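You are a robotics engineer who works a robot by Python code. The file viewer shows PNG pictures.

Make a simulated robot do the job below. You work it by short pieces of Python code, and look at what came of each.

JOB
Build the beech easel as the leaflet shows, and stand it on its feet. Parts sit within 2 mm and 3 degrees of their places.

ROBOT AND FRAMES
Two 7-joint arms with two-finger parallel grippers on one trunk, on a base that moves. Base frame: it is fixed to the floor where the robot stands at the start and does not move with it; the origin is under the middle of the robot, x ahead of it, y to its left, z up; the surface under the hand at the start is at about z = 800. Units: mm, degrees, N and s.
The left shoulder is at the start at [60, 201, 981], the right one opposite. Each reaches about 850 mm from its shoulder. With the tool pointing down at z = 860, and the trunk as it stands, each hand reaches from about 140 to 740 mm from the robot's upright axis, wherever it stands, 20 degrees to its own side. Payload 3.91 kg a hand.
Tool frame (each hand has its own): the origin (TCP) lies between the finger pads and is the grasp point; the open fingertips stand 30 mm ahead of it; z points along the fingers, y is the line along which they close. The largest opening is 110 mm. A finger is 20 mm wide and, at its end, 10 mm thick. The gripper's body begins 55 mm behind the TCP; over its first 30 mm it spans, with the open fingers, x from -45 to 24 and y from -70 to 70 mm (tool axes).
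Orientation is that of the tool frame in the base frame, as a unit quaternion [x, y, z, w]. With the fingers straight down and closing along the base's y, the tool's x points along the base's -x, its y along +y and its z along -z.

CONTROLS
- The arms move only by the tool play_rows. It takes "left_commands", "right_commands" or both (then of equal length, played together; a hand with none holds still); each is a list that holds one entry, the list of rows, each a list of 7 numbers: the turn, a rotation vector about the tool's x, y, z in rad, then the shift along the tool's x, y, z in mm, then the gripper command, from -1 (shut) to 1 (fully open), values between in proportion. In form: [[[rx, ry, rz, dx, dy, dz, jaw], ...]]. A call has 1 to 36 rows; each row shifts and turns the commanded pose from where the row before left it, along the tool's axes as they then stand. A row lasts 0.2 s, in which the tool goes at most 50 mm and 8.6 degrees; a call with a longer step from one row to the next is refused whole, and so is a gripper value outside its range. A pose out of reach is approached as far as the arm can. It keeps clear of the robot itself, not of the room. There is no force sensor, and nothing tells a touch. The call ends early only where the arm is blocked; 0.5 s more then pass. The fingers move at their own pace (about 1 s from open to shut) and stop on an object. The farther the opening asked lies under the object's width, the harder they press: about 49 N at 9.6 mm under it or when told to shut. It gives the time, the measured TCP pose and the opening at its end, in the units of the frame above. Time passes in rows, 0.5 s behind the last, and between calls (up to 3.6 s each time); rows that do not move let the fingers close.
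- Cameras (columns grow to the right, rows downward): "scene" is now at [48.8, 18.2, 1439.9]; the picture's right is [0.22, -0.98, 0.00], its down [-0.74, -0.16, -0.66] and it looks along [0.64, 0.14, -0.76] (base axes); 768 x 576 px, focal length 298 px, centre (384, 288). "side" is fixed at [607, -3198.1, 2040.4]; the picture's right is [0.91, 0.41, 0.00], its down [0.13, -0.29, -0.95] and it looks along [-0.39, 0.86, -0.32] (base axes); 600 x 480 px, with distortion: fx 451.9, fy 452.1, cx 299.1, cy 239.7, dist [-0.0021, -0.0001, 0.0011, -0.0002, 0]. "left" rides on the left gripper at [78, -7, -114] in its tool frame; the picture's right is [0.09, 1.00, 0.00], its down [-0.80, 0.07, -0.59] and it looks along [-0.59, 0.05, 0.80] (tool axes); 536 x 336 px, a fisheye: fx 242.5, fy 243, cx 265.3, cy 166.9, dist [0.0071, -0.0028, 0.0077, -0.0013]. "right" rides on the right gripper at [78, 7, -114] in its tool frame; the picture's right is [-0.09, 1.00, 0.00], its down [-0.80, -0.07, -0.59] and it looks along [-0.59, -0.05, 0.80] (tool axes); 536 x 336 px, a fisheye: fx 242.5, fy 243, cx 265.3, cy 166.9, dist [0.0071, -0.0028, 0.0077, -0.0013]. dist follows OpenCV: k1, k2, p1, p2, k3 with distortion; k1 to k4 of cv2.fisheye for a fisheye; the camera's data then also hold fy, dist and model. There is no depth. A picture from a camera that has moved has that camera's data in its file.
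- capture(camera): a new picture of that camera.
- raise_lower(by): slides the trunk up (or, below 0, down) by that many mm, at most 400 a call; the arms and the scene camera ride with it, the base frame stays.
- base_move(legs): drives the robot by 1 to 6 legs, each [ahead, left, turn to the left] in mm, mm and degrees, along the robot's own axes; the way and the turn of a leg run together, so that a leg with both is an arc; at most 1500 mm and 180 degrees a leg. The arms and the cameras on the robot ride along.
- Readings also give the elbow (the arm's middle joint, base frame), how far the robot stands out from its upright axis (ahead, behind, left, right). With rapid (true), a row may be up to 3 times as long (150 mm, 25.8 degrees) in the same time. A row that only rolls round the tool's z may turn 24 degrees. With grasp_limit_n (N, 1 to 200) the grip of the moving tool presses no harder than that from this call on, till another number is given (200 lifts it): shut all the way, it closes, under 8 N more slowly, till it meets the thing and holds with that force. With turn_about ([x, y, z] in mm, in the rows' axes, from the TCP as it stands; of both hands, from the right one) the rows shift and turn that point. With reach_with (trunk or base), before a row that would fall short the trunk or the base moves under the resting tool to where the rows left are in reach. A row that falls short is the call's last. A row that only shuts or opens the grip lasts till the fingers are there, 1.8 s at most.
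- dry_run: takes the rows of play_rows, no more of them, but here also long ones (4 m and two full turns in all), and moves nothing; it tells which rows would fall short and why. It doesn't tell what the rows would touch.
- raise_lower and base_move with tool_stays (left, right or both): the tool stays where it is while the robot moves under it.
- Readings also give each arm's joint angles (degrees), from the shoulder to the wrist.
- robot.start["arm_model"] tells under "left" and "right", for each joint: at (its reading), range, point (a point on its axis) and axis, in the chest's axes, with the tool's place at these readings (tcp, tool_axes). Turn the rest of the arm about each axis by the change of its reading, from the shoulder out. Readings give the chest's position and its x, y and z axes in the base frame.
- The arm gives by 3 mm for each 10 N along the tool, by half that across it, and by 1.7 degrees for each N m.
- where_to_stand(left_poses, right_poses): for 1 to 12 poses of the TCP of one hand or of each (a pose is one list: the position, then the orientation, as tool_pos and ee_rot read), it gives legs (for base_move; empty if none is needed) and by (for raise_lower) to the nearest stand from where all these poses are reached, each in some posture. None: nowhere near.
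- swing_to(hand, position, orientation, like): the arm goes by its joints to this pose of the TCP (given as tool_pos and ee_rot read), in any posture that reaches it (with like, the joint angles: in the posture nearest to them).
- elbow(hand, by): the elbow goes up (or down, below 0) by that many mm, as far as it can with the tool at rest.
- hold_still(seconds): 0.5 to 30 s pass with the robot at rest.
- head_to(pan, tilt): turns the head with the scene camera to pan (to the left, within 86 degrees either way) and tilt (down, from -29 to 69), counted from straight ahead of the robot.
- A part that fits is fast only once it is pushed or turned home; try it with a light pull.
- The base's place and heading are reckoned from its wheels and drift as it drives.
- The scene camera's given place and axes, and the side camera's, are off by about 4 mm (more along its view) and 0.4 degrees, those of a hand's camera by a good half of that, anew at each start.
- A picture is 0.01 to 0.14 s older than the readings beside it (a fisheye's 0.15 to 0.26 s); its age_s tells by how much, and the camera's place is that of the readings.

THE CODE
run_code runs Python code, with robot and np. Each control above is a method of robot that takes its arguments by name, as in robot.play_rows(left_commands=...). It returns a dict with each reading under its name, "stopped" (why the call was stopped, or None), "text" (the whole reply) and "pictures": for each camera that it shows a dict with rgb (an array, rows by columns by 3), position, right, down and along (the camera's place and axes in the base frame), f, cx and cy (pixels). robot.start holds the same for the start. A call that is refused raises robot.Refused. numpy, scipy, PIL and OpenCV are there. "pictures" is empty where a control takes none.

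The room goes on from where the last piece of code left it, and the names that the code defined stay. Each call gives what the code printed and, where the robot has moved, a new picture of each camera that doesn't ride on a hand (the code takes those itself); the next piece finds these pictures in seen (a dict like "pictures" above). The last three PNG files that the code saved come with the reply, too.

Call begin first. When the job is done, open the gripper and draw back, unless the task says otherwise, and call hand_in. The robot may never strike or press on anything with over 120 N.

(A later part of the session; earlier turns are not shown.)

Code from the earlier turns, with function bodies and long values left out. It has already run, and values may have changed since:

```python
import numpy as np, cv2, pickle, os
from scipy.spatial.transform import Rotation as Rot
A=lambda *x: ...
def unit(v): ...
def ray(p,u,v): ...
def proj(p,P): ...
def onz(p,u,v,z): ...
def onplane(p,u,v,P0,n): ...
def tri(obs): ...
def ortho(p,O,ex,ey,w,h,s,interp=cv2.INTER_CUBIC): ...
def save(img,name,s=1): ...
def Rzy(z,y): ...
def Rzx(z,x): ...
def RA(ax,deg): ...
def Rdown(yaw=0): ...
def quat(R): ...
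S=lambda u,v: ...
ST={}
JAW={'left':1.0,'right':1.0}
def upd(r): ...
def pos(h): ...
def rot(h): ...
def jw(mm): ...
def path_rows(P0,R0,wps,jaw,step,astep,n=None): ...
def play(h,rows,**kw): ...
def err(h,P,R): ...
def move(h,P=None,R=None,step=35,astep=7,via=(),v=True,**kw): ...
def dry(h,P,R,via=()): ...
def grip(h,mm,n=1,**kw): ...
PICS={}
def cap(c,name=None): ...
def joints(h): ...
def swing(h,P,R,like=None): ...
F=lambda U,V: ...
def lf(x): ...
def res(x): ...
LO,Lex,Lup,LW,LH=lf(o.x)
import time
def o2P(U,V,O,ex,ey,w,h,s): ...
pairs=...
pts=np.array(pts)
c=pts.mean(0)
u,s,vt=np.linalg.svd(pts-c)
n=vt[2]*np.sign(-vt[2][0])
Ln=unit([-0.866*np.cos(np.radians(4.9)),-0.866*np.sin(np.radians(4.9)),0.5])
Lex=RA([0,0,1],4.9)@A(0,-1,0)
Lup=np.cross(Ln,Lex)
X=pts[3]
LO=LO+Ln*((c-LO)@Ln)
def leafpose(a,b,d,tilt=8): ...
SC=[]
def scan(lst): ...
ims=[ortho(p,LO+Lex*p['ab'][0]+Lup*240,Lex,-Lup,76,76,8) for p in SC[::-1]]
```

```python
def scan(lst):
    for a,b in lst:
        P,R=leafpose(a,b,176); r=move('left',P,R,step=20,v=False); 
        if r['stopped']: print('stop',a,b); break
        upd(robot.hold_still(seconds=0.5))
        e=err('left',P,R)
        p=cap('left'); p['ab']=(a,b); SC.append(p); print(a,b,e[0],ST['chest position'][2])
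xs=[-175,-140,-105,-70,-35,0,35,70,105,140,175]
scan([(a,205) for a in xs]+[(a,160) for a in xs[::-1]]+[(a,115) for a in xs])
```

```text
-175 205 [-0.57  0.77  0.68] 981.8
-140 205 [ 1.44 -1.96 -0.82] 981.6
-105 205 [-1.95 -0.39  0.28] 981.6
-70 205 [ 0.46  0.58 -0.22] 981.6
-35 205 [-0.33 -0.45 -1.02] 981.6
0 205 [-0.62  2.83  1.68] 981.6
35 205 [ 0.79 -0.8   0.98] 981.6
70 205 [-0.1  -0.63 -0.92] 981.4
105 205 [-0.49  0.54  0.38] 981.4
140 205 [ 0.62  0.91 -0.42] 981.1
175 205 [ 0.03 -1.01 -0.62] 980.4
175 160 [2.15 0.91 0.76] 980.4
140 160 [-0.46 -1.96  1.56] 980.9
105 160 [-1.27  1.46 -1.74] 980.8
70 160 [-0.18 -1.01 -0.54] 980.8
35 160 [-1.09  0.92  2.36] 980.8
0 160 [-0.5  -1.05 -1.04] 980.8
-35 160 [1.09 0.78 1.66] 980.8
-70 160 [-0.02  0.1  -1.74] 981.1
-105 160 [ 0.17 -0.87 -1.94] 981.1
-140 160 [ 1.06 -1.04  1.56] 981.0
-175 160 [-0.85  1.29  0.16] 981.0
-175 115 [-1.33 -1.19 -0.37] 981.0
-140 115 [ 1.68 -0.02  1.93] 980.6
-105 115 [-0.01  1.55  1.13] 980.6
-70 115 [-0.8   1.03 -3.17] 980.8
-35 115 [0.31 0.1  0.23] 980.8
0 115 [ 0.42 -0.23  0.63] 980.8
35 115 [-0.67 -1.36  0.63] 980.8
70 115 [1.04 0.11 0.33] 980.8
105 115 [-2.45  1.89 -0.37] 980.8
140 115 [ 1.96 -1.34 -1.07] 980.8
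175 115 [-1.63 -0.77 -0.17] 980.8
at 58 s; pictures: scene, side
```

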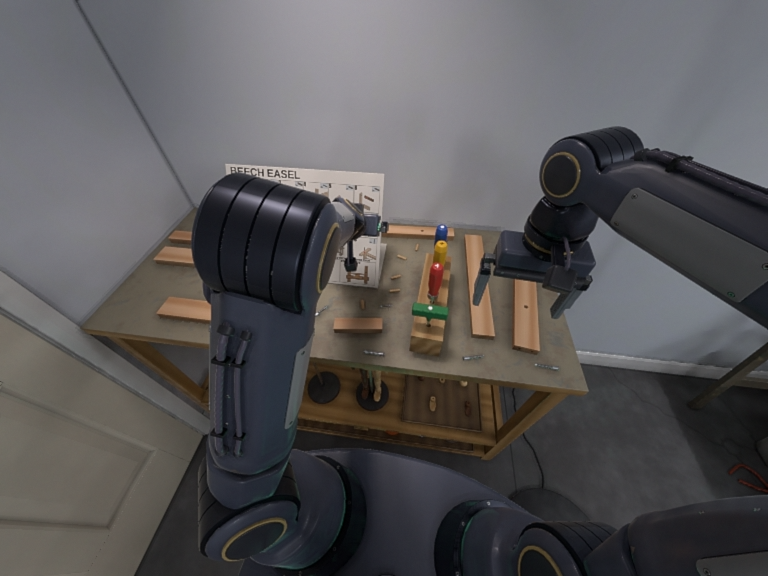

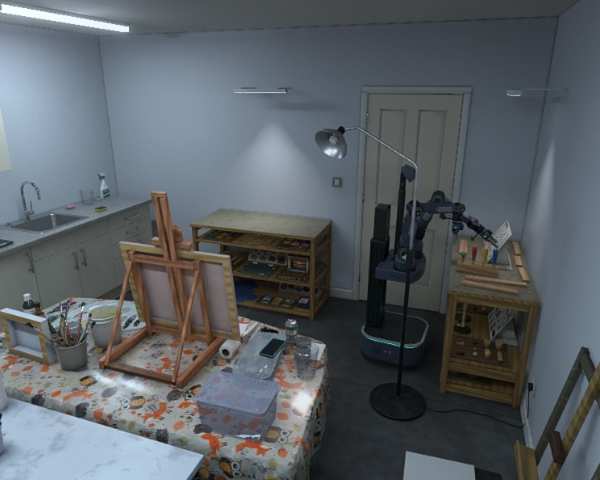

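```python
scan([(a,70) for a in xs[::-1]]+[(a,30) for a in xs]+[(a,-5) for a in xs[::-1]])
P,R=leafpose(-100,120,280); move('left',P,R)
pickle.dump(SC,open('SC.pkl','wb'))
```

```text
175 70 [ 0.49 -0.65  1.8 ] 980.7
140 70 [ 0.08  1.48 -1.5 ] 980.7
105 70 [ 0.17 -0.69 -0.3 ] 980.7
70 70 [ 1.16 -1.06  1.1 ] 980.7
35 70 [ 0.15 -0.04  1.1 ] 979.3
0 70 [-0.46  0.69 -1.3 ] 979.3
-35 70 [-1.87  1.82  1.  ] 979.3
-70 70 [ 1.52 -0.65 -2.2 ] 979.3
-105 70 [-0.09 -0.32  0.4 ] 979.3
-140 70 [0.29 0.5  0.6 ] 979.3
-175 70 [ 0.98  0.73 -1.3 ] 979.2
-175 30 [-0.99 -0.26  0.94] 979.2
-140 30 [ 0.32 -0.59  0.24] 979.2
-105 30 [0.43 0.98 1.54] 979.2
-70 30 [-2.06 -0.24  0.54] 979.2
-35 30 [ 0.75 -1.77 -2.66] 979.2
0 30 [ 1.36 -0.3   2.44] 979.2
35 30 [ 0.17 -0.03 -2.26] 979.2
70 30 [-1.52  1.84  1.74] 979.5
105 30 [ 0.8  -1.58 -0.36] 979.5
140 30 [-1.29  0.09 -0.76] 979.5
175 30 [-0.58  0.16 -0.26] 979.3
175 -5 [0.15 1.05 1.85] 979.3
140 -5 [ 0.94 -1.22 -2.35] 979.3
105 -5 [ 0.73 -0.39  0.75] 981.3
70 -5 [-0.48  0.74  0.25] 981.3
35 -5 [-1.09 -0.13  1.15] 981.3
0 -5 [ 0.6   0.29 -1.95] 981.3
-35 -5 [-0.71 -0.08 -0.85] 981.3
-70 -5 [-0.32  0.85  0.95] 981.3
-105 -5 [ 1.57 -0.42  1.55] 981.3
-140 -5 [-0.14  1.11 -0.75] 981.3
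-175 -5 [-0.45 -2.17  1.95] 980.0
left at [ 512.9  473.6 1036.2] err [-0.09 -0.69 -0.6 ] [-0.11  0.1   0.02] open 109.9 t 104.5
at 104 s; pictures: scene, side
```

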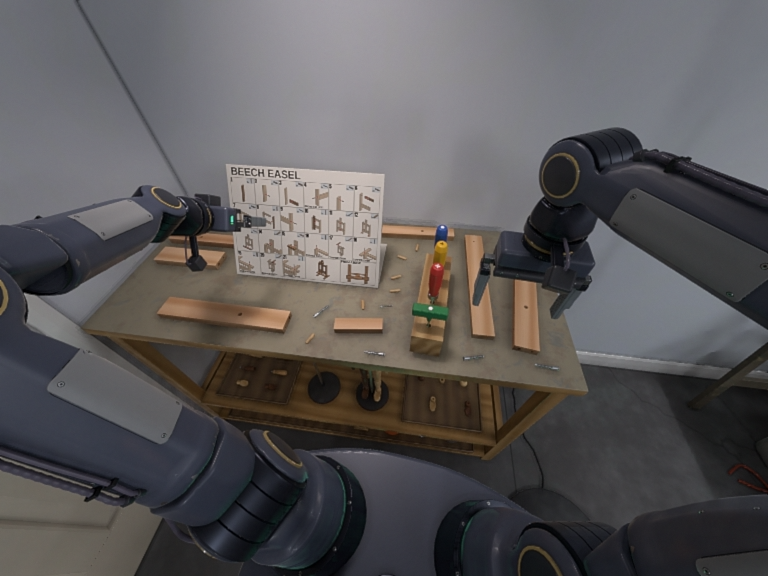

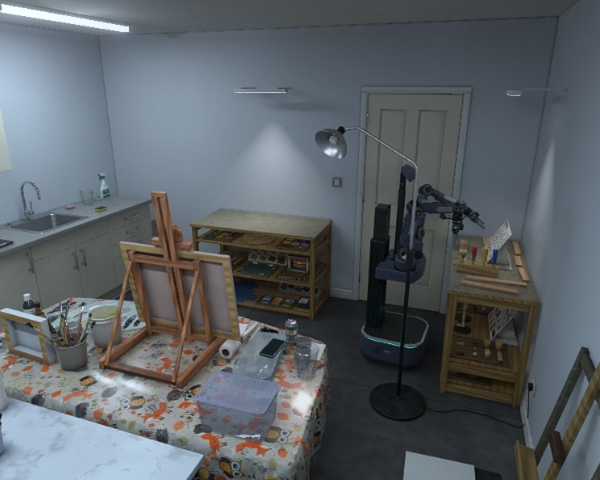

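```python
# mask of the gripper in the left picture
stack=np.stack([p['rgb'].astype(np.float32).mean(2) for p in SC]); mx=np.percentile(stack,90,axis=0)
mask=(mx>135).astype(np.uint8); mask=cv2.erode(mask,np.ones((5,5),np.uint8)); mask[:2]=0
def fuse(a,b,w=76,h=76,s=8,maxd=115):
    O=LO+Lex*a+Lup*b; items=[]
    for p in SC:
        d=np.hypot(p['ab'][0]-a,(p['ab'][1]+25-b))
        if d>maxd: continue
        im=ortho(p,O,Lex,-Lup,w,h,s).astype(np.float32)
        q=dict(p); q['rgb']=mask*255; m=ortho(q,O,Lex,-Lup,w,h,s,cv2.INTER_LINEAR)>250
        if m.mean()<0.4: continue
        g=im.mean(2); bg=cv2.GaussianBlur(cv2.dilate(g,np.ones((25*s//2,25*s//2),np.uint8)),(0,0),4*s)
        items.append((d+200*(1-m.mean()),im/bg[...,None]*235,m))
    items.sort(key=lambda t:t[0]); ref=items[0][1]
    for it in range(2):
        acc=0; ws=0; rg=cv2.GaussianBlur(ref.mean(2),(0,0),3)
        for d,im,m in items:
            Wm=np.eye(2,3,dtype=np.float32); g=cv2.GaussianBlur(im.mean(2),(0,0),3)
            try:
                _,Wm=cv2.findTransformECC(cv2.GaussianBlur(rg,(0,0),10),cv2.GaussianBlur(g,(0,0),10),Wm,cv2.MOTION_TRANSLATION,(3,30,1e-4),m.astype(np.uint8),1)
                cc,Wm=cv2.findTransformECC(rg,g,Wm,cv2.MOTION_AFFINE,(3,30,1e-5),m.astype(np.uint8),1)
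            except cv2.error: continue
            if cc<0.85: continue
            fl=cv2.INTER_LINEAR|cv2.WARP_INVERSE_MAP
            i2=cv2.warpAffine(im,Wm,im.shape[1::-1],flags=fl); m2=cv2.warpAffine(m.astype(np.float32),Wm,im.shape[1::-1],flags=fl)>0.99
            acc=acc+i2*m2[...,None]; ws=ws+m2[...,None]
        ref=(acc/np.maximum(ws,1e-3)+(ws==0)*235).astype(np.float32)
    out=ref+2.0*(ref-cv2.GaussianBlur(ref,(0,0),0.5*s))
    return np.clip(out,0,255).astype(np.uint8)
PAN={}
t=time.time()
for k in range(1,13):
    i,j=divmod(k-1,6); PAN[k]=fuse(-175+70*j,240-68*i,s=7)
print(time.time()-t)
def grid(ks,n=3): return np.vstack([np.hstack([PAN[k] for k in ks[i:i+n]]) for i in range(0,len(ks),n)])
save(grid([1,2,3,4,5,6]),'a.png'); save(grid([7,8,9,10,11,12]),'b.png')
```

```text
code11:14: RuntimeWarning: invalid value encountered in divide
  items.append((d+200*(1-m.mean()),im/bg[...,None]*235,m))
613.6404457092285
at 104 s; pictures: a.png, b.png
```

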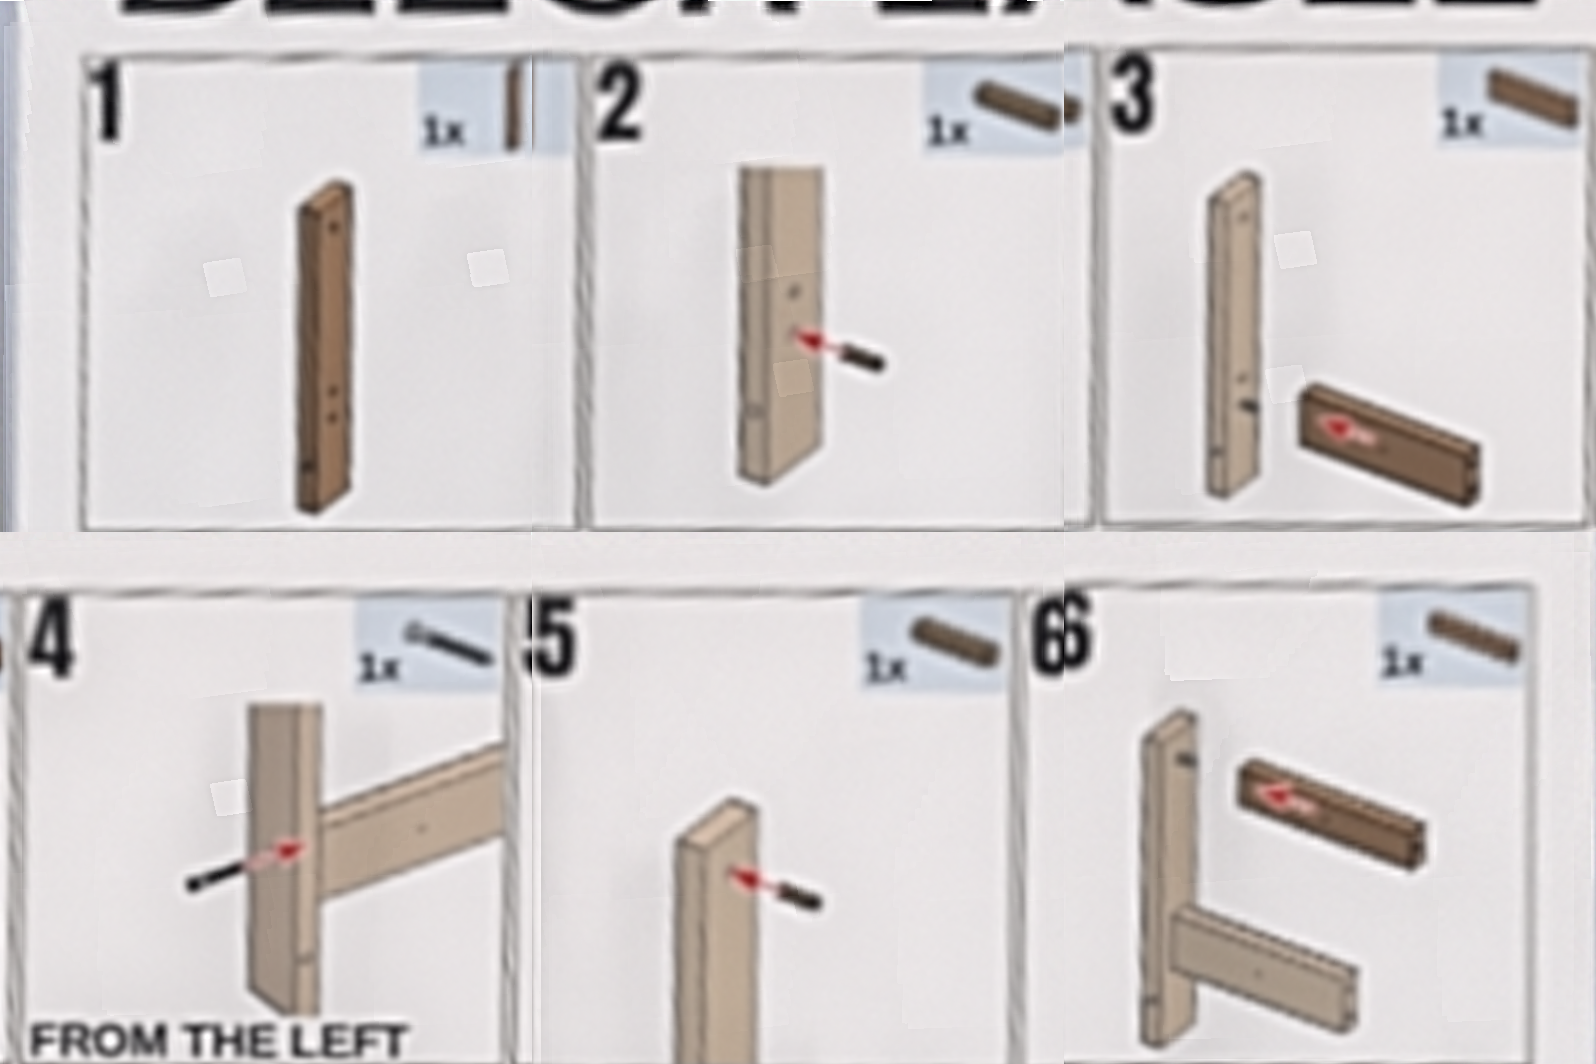

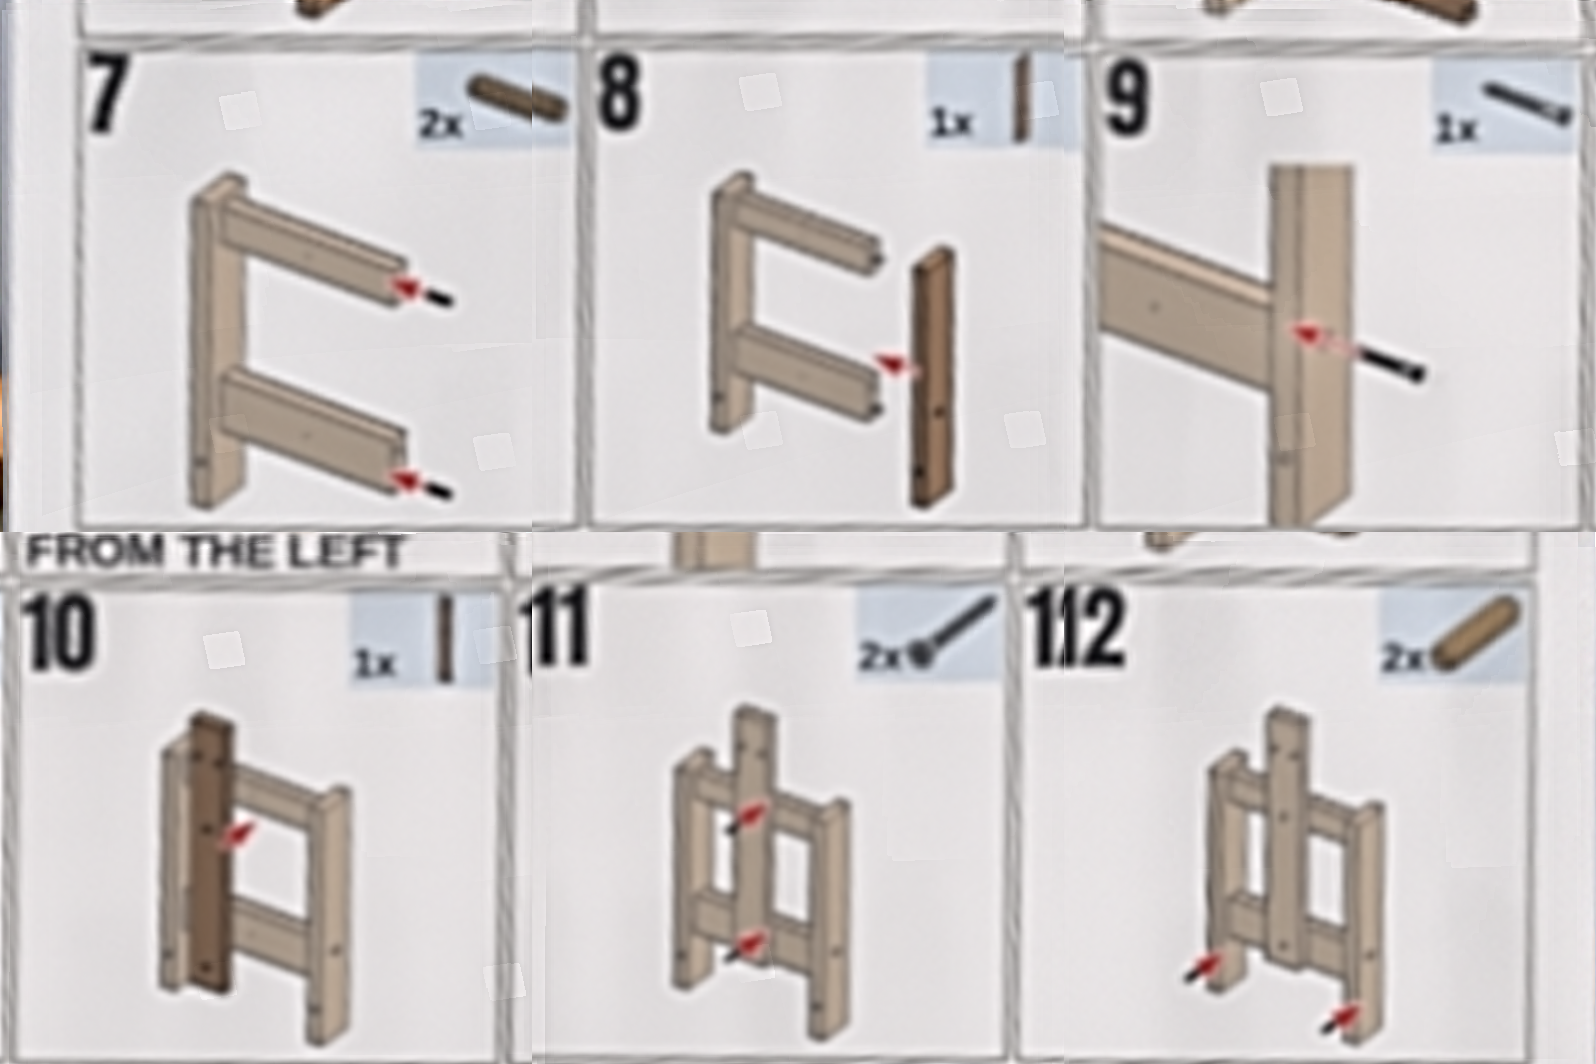

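```python
cv2.setNumThreads(1)
def fuse(a,b,w=76,h=76,s=3.5,maxd=100,nmax=8):
    O=LO+Lex*a+Lup*b; items=[]
    for p in SC:
        d=np.hypot(p['ab'][0]-a,(p['ab'][1]+25-b))
        if d>maxd: continue
        q=dict(p); q['rgb']=mask*255; m=ortho(q,O,Lex,-Lup,w,h,1,cv2.INTER_LINEAR)>250
        items.append((d+200*(1-m.mean()),p))
    items.sort(key=lambda t:t[0]); L=[]
    for d,p in items[:nmax]:
        im=ortho(p,O,Lex,-Lup,w,h,s).astype(np.float32)
        q=dict(p); q['rgb']=mask*255; m=ortho(q,O,Lex,-Lup,w,h,s,cv2.INTER_LINEAR)>250
        im*=235/np.percentile(im.mean(2)[m],75); L.append((im,m))
    rg=cv2.GaussianBlur(L[0][0].mean(2),(0,0),1.5); acc=0; ws=0
    for im,m in L:
        Wm=np.eye(2,3,dtype=np.float32); g=cv2.GaussianBlur(im.mean(2),(0,0),1.5)
        try:
            _,Wm=cv2.findTransformECC(cv2.GaussianBlur(rg,(0,0),4),cv2.GaussianBlur(g,(0,0),4),Wm,cv2.MOTION_TRANSLATION,(3,10,1e-3),m.astype(np.uint8),1)
            cc,Wm=cv2.findTransformECC(rg,g,Wm,cv2.MOTION_AFFINE,(3,15,1e-4),m.astype(np.uint8),1)
        except cv2.error: continue
        if cc<0.85: continue
        fl=cv2.INTER_CUBIC|cv2.WARP_INVERSE_MAP
        i2=cv2.warpAffine(im,Wm,im.shape[1::-1],flags=fl); m2=cv2.warpAffine(m.astype(np.float32),Wm,im.shape[1::-1],flags=fl)>0.99
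        acc=acc+i2*m2[...,None]; ws=ws+m2[...,None]
    ref=(acc/np.maximum(ws,1e-3)+(ws==0)*235).astype(np.float32)
    out=ref+2.0*(ref-cv2.GaussianBlur(ref,(0,0),0.5*s))
    return cv2.resize(np.clip(out,0,255).astype(np.uint8),None,fx=2,fy=2,interpolation=cv2.INTER_CUBIC)
t=time.time()
for k in range(13,22):
    i,j=divmod(k-1,6); PAN[k]=fuse(-171+68.5*j,238-68*i)
F1=fuse(52,34,w=100); F2=fuse(152,34,w=100)
print(time.time()-t)
save(grid([13,14,15,16,17,18]),'a.png'); save(grid([19,20,21]),'b.png'); save(np.hstack([F1,F2]),'c.png',1.15)
```

```text
29.115121841430664
at 104 s; pictures: a.png, b.png, c.png
```

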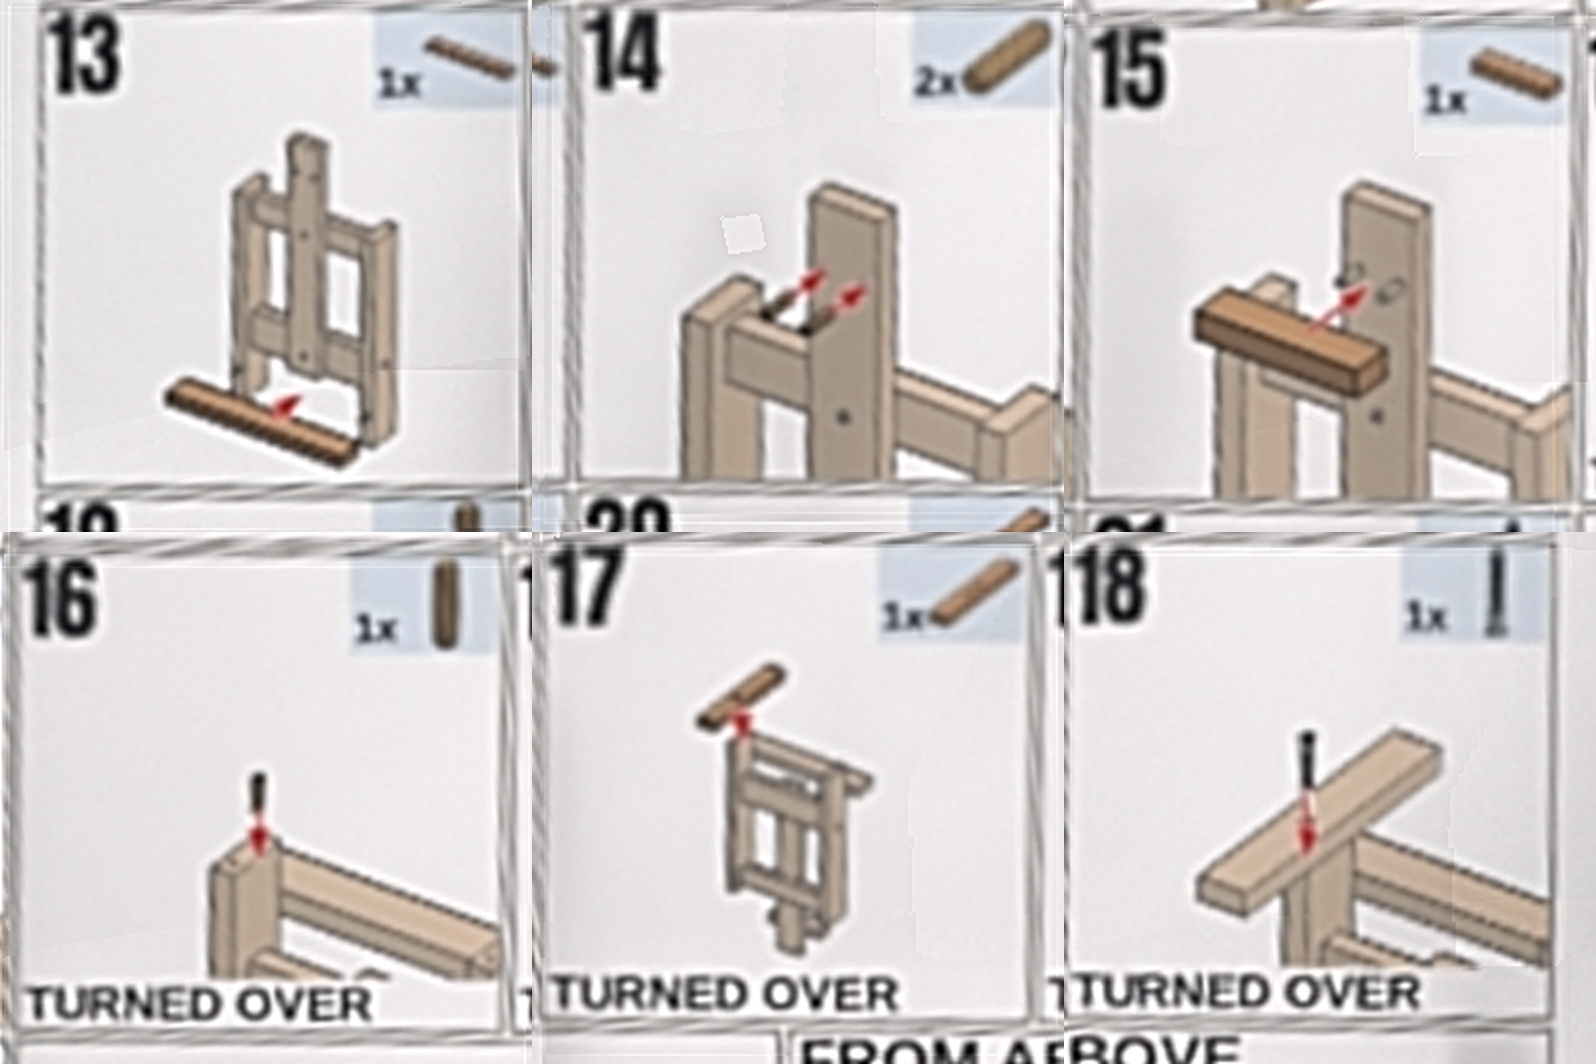

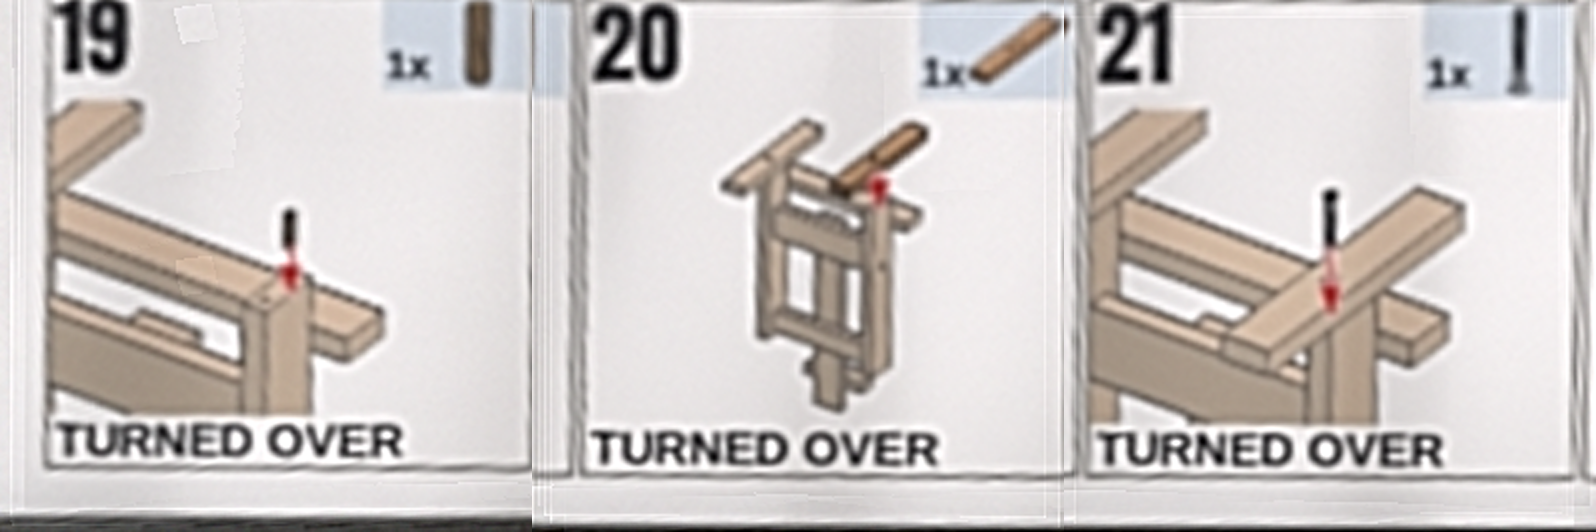

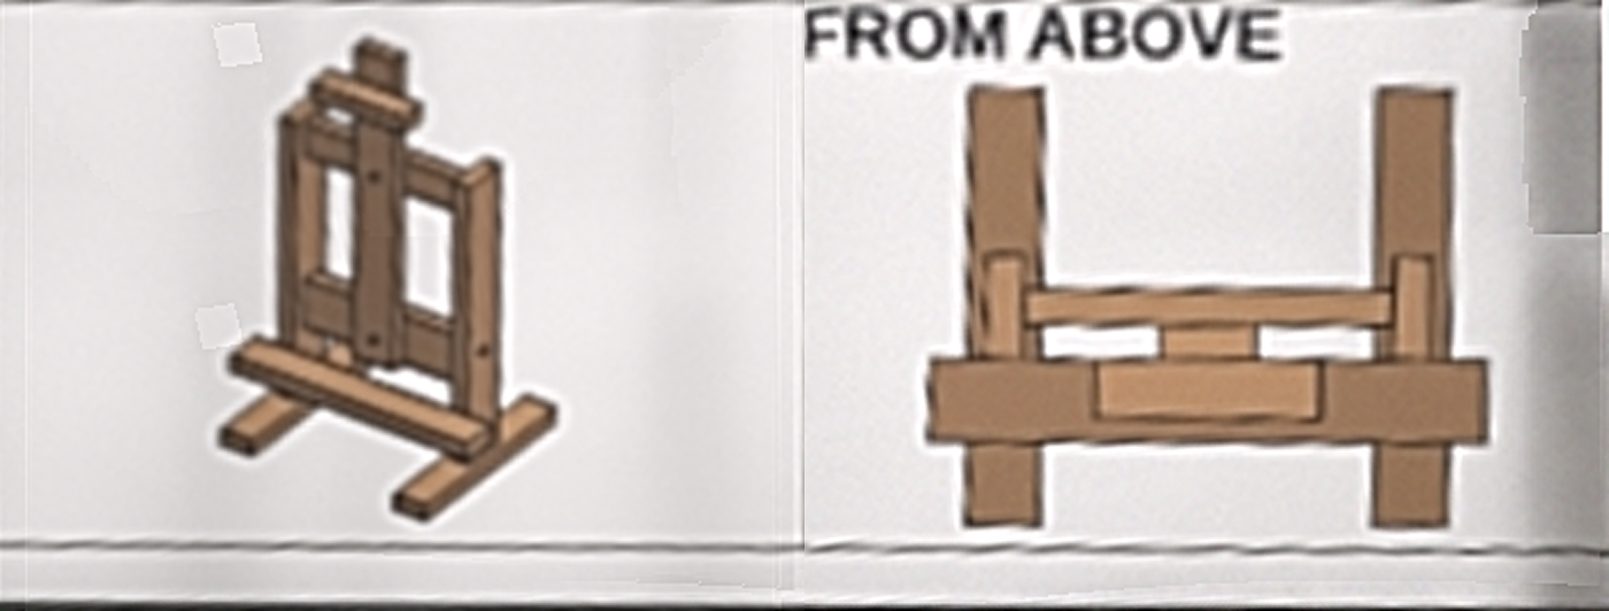

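```python
src3=r'''
CMD={}
HIST={'left':[],'right':[]}
def sync(h):
    CMD[h]=[pos(h),rot(h)]; HIST[h]=[]
def cp(h): return CMD[h][0].copy()
def cR(h): return CMD[h][1].copy()
def _apply(h,rows):
    P,R=CMD[h]
    for r in rows:
        P=P+R@A(r[3:6]); R=R@Rot.from_rotvec(r[:3]).as_matrix()
    CMD[h]=[P,R]
def play(h,rows,**kw):
    r=None
    for i in range(0,len(rows),36):
        r=upd(robot.play_rows(**{h+'_commands':[rows[i:i+36]]},**kw))
        _apply(h,rows[i:i+36])
        if r['stopped']:
            print('STOPPED',r['stopped']); sync(h); break
        HIST[h].append(np.r_[err(h,*CMD[h])])
    return r
def move(h,P=None,R=None,step=35,astep=7,via=(),v=True,**kw):
    P=cp(h) if P is None else A(P); R=cR(h) if R is None else R
    rows=path_rows(cp(h),cR(h),list(via)+[(P,R)],JAW[h],step,astep)
    r=play(h,rows,**kw)
    if v:
        e=err(h,P,R); print(h,'cmd',P,'err',e[0],e[1],'open',ST[h+'_opening'])
    return r
def rel(h,d,**kw): return move(h,cp(h)+A(d),**kw)
def cap(c,name=None):
    p=robot.capture(camera=c)['pictures'][c]
    if c in('left','right'):
        p['tp']=pos(c); p['tR']=rot(c); p['cp']=cp(c); p['cR']=cR(c); p['hand']=c; p['j']=joints(c); p['chest']=A(ST['chest position'])
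    if name: PICS[name]=p
    return p
'''
open('h3.py','w').write(src3); exec(src3)
sync('left'); sync('right')
TY=4.9
SV=[]
def survey(h,lst,z=960):
    for (x,y,yaw) in lst:
        r=move(h,[x,y,z],Rdown(yaw))
        if r['stopped']: break
        p=cap(h); SV.append(p)
        print('   cam in tool',p['tR'].T@(p['position']-p['tp']),p['cR'].T@(p['position']-p['cp']),joints(h))
move('left',[430,480,1000],Rdown(5))
survey('left',[(420,250,5),(400,400,5),(390,550,5),(400,680,5),(520,700,20)],z=930)
for i,p in enumerate(SV[:3]): save(p['rgb'][:200][::-1,::-1],f'{"abc"[i]}.png',2.8)
```

```text
left cmd [ 430.  480. 1000.] err [-1.9  1.1 -1.3] [ 0.35 -0.21  0.16] open 109.9
left cmd [420. 250. 930.] err [-1.   0.9 -2.1] [ 0.59 -0.32  0.04] open 109.9
   cam in tool [  78.16   -4.47 -114.55] [  79.81   -4.66 -111.9 ] [ 22.   17.3  27.9 106.3 -32.2  63.9  25.9]
left cmd [400. 400. 930.] err [ 1.5  0.1 -1.3] [ 0.13 -0.34  0.04] open 109.9
   cam in tool [  78.16   -4.89 -113.49] [  77.35   -5.18 -111.7 ] [ 41.6  13.8  24.   99.5 -27.8  63.5  -2. ]
left cmd [390. 550. 930.] err [-0.1  1.  -1.7] [ 0.12 -0.22  0.04] open 109.9
   cam in tool [  76.22   -6.48 -114.52] [  76.69   -5.74 -112.5 ] [ 52.7  21.7  18.1  78.7 -24.2  69.5 -25.1]
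left cmd [400. 680. 930.] err [1.4 2.5 0. ] [ 0.46 -0.09  0.04] open 109.9
   cam in tool [  77.94   -5.95 -113.83] [  76.59   -4.54 -113.6 ] [ 56.3  39.7  17.7  42.2 -25.8  84.7 -39.9]
left cmd [520. 700. 930.] err [-57.6  -9.4  -0.5] [ 0.34  0.06 -6.9 ] open 109.9
   cam in tool [  77.52   -4.98 -113.98] [ 135.06   14.57 -113.4 ] [ 45.5  60.6  14.    1.1 -28.4 103.  -37.4]
at 114 s; pictures: scene, side, a.png, b.png, c.png
```

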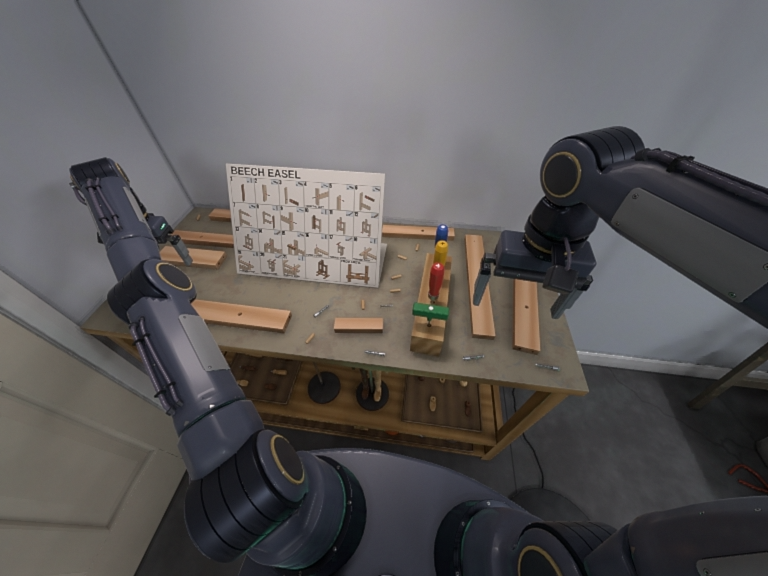

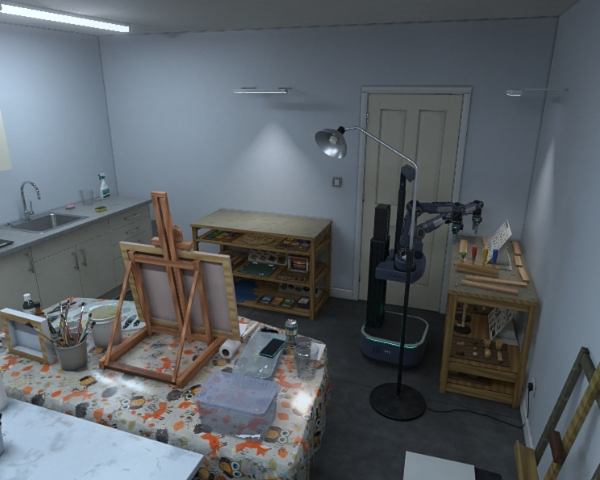

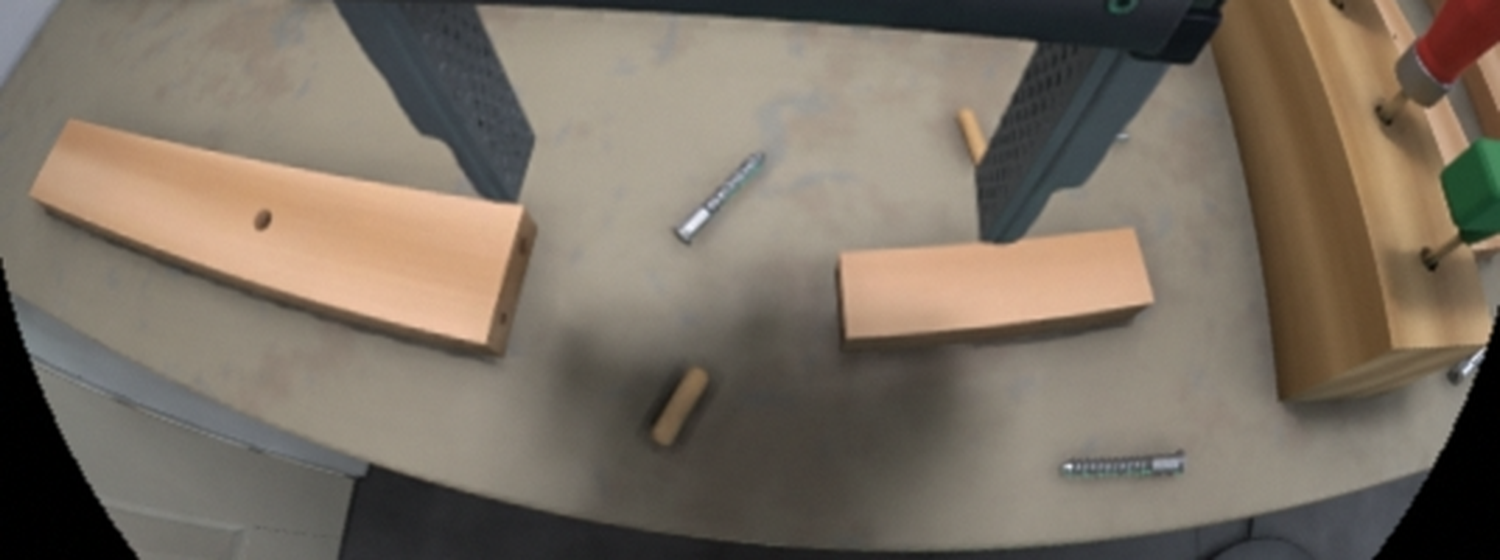

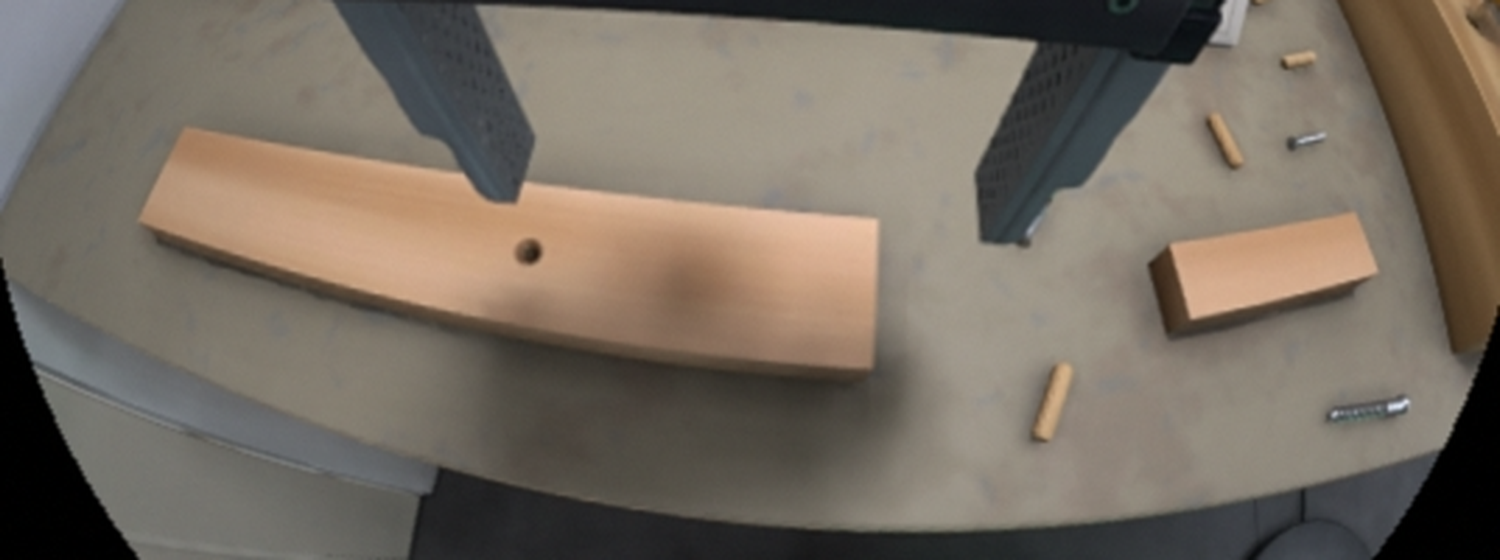

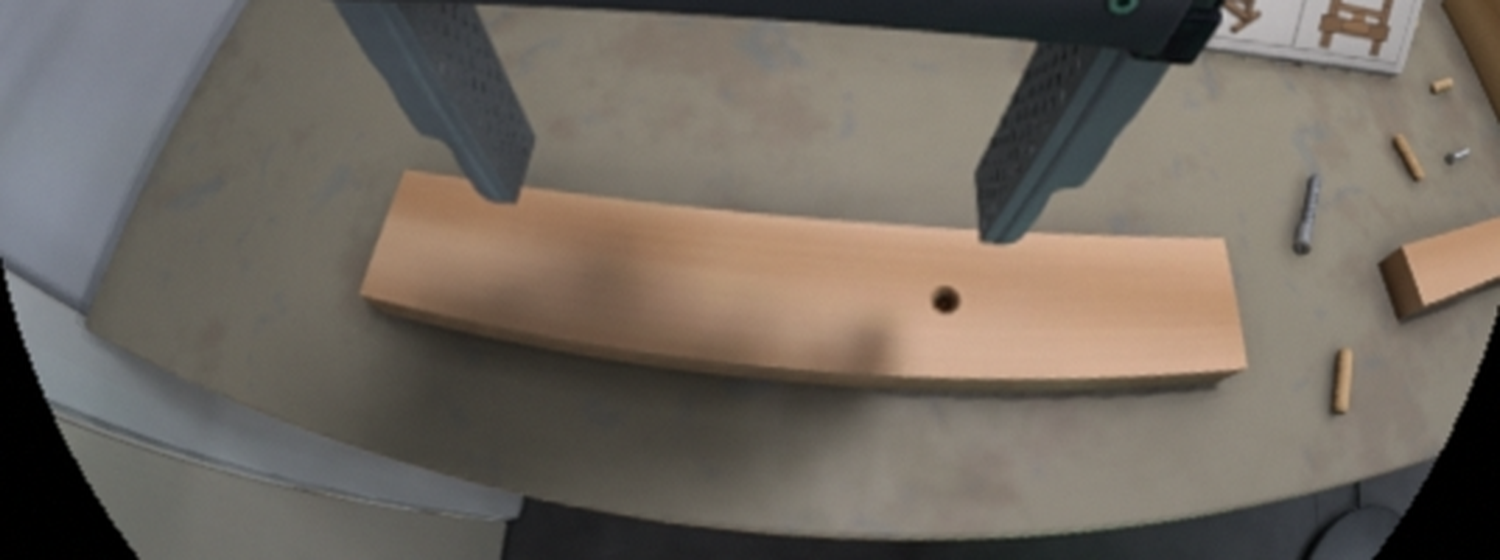

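```python
print(ST['text']); 
D=np.array([p['tR'].T@(p['position']-p['tp']) for p in SC]); print(D.mean(0),D.std(0))
def camR(p): return np.stack([p['right'],p['down'],p['along']],1)
Rs=Rot.from_matrix([p['tR'].T@camR(p) for p in SC]); m=Rs.mean(); print(m.as_matrix().T.round(4)); print(np.degrees((Rs*m.inv()).as_rotvec()).std(0))
print(np.degrees((Rot.from_matrix([camR(p) for p in SC])*Rot.from_matrix(camR(SC[0])).inv()).as_rotvec())[::6])
sync('left')
save(SV[4]['rgb'][:200][::-1,::-1],'a.png',2.8)
```

```text
time_s: 113.8
left_tool_pos: [462.4, 690.6, 929.5]
left_ee_rot: [-0.114, 0.993, 0.003, 0.0]
left_opening: 109.9
left_joint angles: [45.5, 60.6, 14.0, 1.1, -28.4, 103.0, -37.4]
left_elbow: [265.8, 454.5, 1065.0]
left hand out of reach, approached as far as the arm can: row 3 (row 3: joint 4 at its end (1 is at the shoulder); short by 27.0 mm and 3.0 degrees)
right_tool_pos: [375.5, -119.9, 1083.7]
right_ee_rot: [0.0, 1.0, -0.001, 0.0]
right_opening: 109.9
right_joint angles: [-13.2, 10.3, 19.6, 93.3, -20.2, 88.3, 35.4]
right_elbow: [119.7, -303.9, 1292.6]
left joints allow a turn about the tool's z of: [130.0, -210.0]
trunk travel left (down, up): [-425.0, 165.0]
robot x, y, heading: [1.5, -1.7, 0.2]
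stands out: [514.0, 287.0, 762.0, 377.0]
chest position: [1.0, 1.3, 980.9]
chest axes: [[1.0, 0.0, -0.0016], [0.0, 1.0, -0.0011], [0.0016, 0.0011, 1.0]]
head pan, tilt: [12.5, 49.0]
[  78.03   -5.67 -114.08] [0.86 0.8  0.98]
[[ 0.09  1.    0.  ]
 [-0.8   0.07 -0.59]
 [-0.59  0.05  0.8 ]]
[0.1  0.09 0.07]
[[ 0.    0.    0.  ]
 [-0.03  0.03 -0.42]
 [ 0.06 -0.3  -0.18]
 [-0.   -0.06 -0.22]
 [ 0.35 -0.16 -0.25]
 [ 0.14  0.23 -0.69]
 [ 0.24  0.   -0.62]
 [-0.08 -0.34 -0.61]
 [ 0.24 -0.08 -0.37]
 [ 0.17 -0.07 -0.35]
 [ 0.61 -0.2  -0.4 ]
 [-0.07  0.09 -0.47]]
at 114 s; pictures: a.png
```

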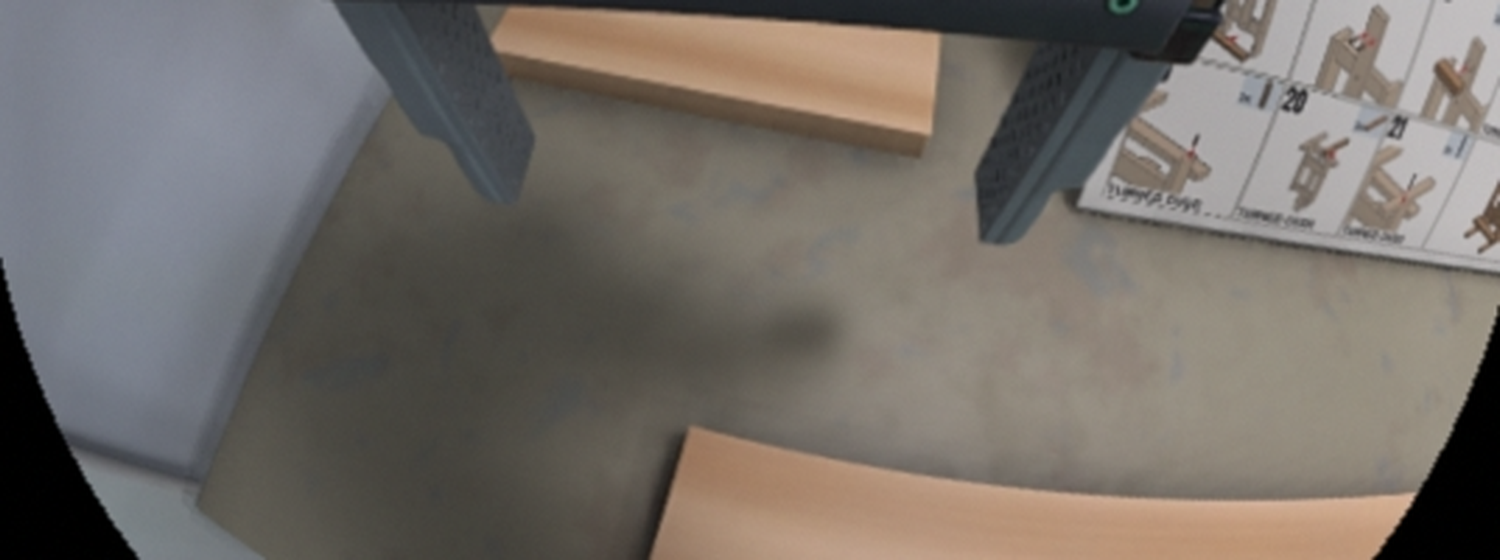

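```python
src4=r'''
def camR(p): return np.stack([p['right'],p['down'],p['along']],1)
def _orth(M):
    u,s,vt=np.linalg.svd(M); return u@vt
def tcp_of(p,h):
    c,Rc=CIT[h]; R=_orth(camR(p))@Rc.T
    return A(p['position'])-R@c,R
def true(h):
    return tcp_of(robot.capture(camera=h)['pictures'][h],h)
def play(h,rows,**kw):
    r=None
    for i in range(0,len(rows),36):
        r=upd(robot.play_rows(**{h+'_commands':[rows[i:i+36]]},**kw))
        _apply(h,rows[i:i+36])
        odd=[l for l in r['text'].split('\n') if 'out of reach' in l or 'short' in l or 'blocked' in l]
        if r['stopped'] or odd:
            print('STOPPED',r['stopped'],odd); r['stopped']=r['stopped'] or 'short'; sync(h); break
    return r
def sync(h):
    CMD[h]=list(true(h)) if h in CIT else [pos(h),rot(h)]
'''
CIT={'left':(D.mean(0),m.as_matrix())}
open('h4.py','w').write(src4); exec(src4)
sync('left')
def terr(h):
    P,R=true(h); return P-cp(h),np.degrees(Rot.from_matrix(R@cR(h).T).as_rotvec())
move('left',[420,550,950],Rdown(5)); print(terr('left'))
for d in [(1,0,0),(1,0,0),(0,1,0),(0,1,0),(0,0,1),(-1,0,0),(0,-1,0),(0,0,-1),(0,0,0),(0,-30,0),(30,0,0),(0,0,-30),(0,0,30),(0,-100,0)]:
    rel('left',d,v=False); e=terr('left'); upd(robot.hold_still(seconds=0.5)); print(d,e[0],e[1],terr('left')[0],ST['chest position'])
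```

```text
left cmd [420. 550. 950.] err [ 1.1 -0.1  0.7] [ 0.12 -0.22 -0.19] open 109.9
(array([2.08, 0.17, 0.24]), array([ 0.21, -0.35, -0.21]))
(1, 0, 0) [ 0.95 -0.13  0.51] [-0.01 -0.29 -0.2 ] [0.89 0.01 0.46] [2.0, 1.2, 981.5]
(1, 0, 0) [ 1.12 -0.4   0.01] [ 0.06 -0.21 -0.35] [ 1.03 -0.39  0.02] [2.0, 1.2, 981.5]
(0, 1, 0) [ 1.04 -1.38  0.03] [ 0.07 -0.21 -0.35] [ 1.04 -1.37  0.03] [2.0, 1.2, 981.5]
(0, 1, 0) [ 0.03  0.08 -0.24] [ 0.02 -0.18 -0.22] [ 0.03  0.13 -0.23] [2.0, 1.2, 981.5]
(0, 0, 1) [ 0.05  0.14 -1.22] [ 0.03 -0.19 -0.2 ] [ 0.05  0.14 -1.22] [2.0, 1.2, 981.5]
(-1, 0, 0) [ 0.85 -0.22 -1.75] [ 0.04 -0.24 -0.19] [ 0.82 -0.24 -1.87] [2.0, 1.2, 981.5]
(0, -1, 0) [ 1.52 -0.4  -0.2 ] [-0.04 -0.21 -0.27] [ 1.65 -0.39 -0.08] [2.0, 1.2, 981.5]
(0, 0, -1) [-0.78 -0.38  0.57] [-0.04 -0.27 -0.25] [-0.73 -0.42  0.33] [2.0, 1.2, 981.5]
(0, 0, 0) [-0.73 -0.42  0.33] [-0.05 -0.24 -0.27] [-0.72 -0.42  0.44] [2.0, 1.2, 981.5]
(0, -30, 0) [-0.21  0.02  0.32] [ 0.09 -0.21 -0.16] [-0.72 -0.31  1.12] [2.0, 1.1, 981.5]
(30, 0, 0) [ 0.74 -0.3  -0.34] [-0.03 -0.03 -0.15] [ 0.52 -0.85 -0.47] [2.1, 1.1, 981.5]
(0, 0, -30) [-0.28 -1.02  0.79] [-0.01 -0.27 -0.19] [ 0.77 -1.04 -0.74] [2.1, 1.1, 981.5]
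(0, 0, 30) [-0.25 -0.95  0.66] [ 0.08 -0.24 -0.19] [-0.39 -0.61  0.52] [2.1, 1.1, 981.5]
(0, -100, 0) [-2.26 -1.5  -1.66] [-0.02 -0.24 -0.16] [-1.08 -1.28  0.66] [2.1, 0.9, 981.2]
at 130 s; pictures: scene, side
```

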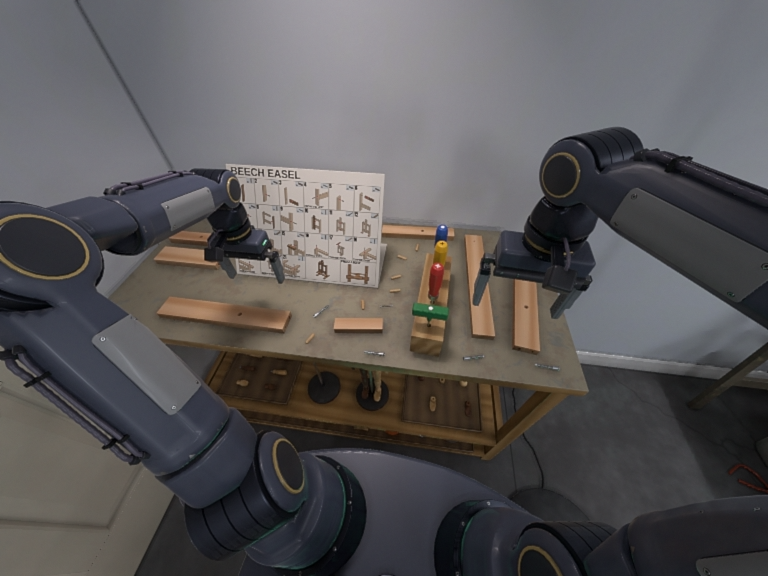

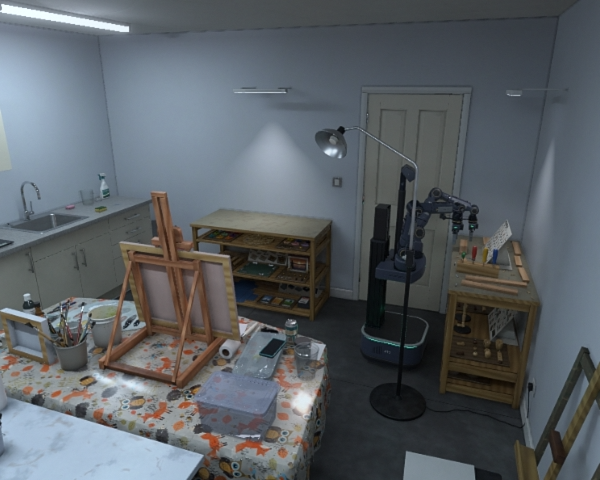

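```python
def withpose(p,P,R,h=None,cal=None):
    c,Rc=(cal or CIT)[h or p['hand']]; q=dict(p); q['position']=P+R@c; M=R@Rc
    q['right'],q['down'],q['along']=M[:,0],M[:,1],M[:,2]; return q
move('left',[430,230,880],Rdown(5))
T=[]
for d in [(0,0,0),(1,0,0),(1,0,0),(0,1,0),(0,1,0),(-.5,0,0),(-.5,0,0),(0,-.5,0),(0,-.5,0),(0,0,0),(0,-10,0),(10,0,0),(-10,10,0),(0,0,10),(0,0,-10)]:
    rel('left',d,v=False); upd(robot.hold_still(seconds=0.5)); T.append(cap('left'))
O=A(410,235,804)
def shift(a,b):
    Wm=np.eye(2,3,dtype=np.float32)
    cc,Wm=cv2.findTransformECC(a.mean(2).astype(np.float32),b.mean(2).astype(np.float32),Wm,cv2.MOTION_TRANSLATION,(3,30,1e-4),None,5); return Wm[:,2]/2
oo=lambda p: ortho(p,O,(1,0,0),(0,1,0),100,110,2)
r1=oo(T[0]); r2=oo(withpose(T[0],T[0]['cp'],T[0]['cR'])); r3=oo(withpose(T[0],T[0]['tp'],T[0]['tR']))
for p in T:
    print(p['cp'],'given',shift(r1,oo(p)),'cmd',shift(r2,oo(withpose(p,p['cp'],p['cR']))),'read',shift(r3,oo(withpose(p,p['tp'],p['tR']))))
save(r1,'a.png',3)
```

```text
left cmd [430. 230. 880.] err [-0.9 -2.8 -1. ] [ 0.24 -0.22 -0.19] open 109.9
[430. 230. 880.] given [ 0. -0.] cmd [ 0. -0.] read [-0.  0.]
[431. 230. 880.] given [-1.97 -0.73] cmd [ 0.18 -1.29] read [-0.38  1.08]
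[432. 230. 880.] given [-1.79  0.22] cmd [ 0.74 -1.36] read [ 1.53 -0.13]
[432. 231. 880.] given [-1.83  0.2 ] cmd [ 0.66 -0.36] read [ 1.36 -0.03]
[432. 232. 880.] given [-1.46 -0.49] cmd [ 0.09 -1.32] read [1.04 1.12]
[431.5 232.  880. ] given [-0.67 -0.24] cmd [ 0.97 -0.97] read [0.35 0.69]
[431. 232. 880.] given [-0.68 -0.3 ] cmd [ 0.49 -0.92] read [0.36 0.62]
[431.  231.5 880. ] given [-0.68 -0.21] cmd [ 0.46 -1.44] read [0.33 0.61]
[431. 231. 880.] given [-0.99  0.17] cmd [ 1.07 -0.87] read [ 0.01 -0.25]
[431. 231. 880.] given [-0.92  0.29] cmd [ 1.12 -0.9 ] read [ 0.03 -0.25]
[431. 221. 880.] given [-0.53 -2.55] cmd [ 1.75 -4.58] read [ 2.06 -2.46]
[441. 221. 880.] given [ 4.29 -3.41] cmd [ 6.54 -5.93] read [ 6.56 -4.48]
[431. 231. 880.] given [-1.39 -1.03] cmd [ 1.63 -2.  ] read [0.1  1.34]
[431. 231. 890.] given [-1.3   0.77] cmd [ 0.85 -1.37] read [-1.5  -0.25]
[431. 231. 880.] given [-1.79 -0.08] cmd [ 1.1  -0.88] read [0.12 0.33]
at 146 s; pictures: scene, side, a.png
```

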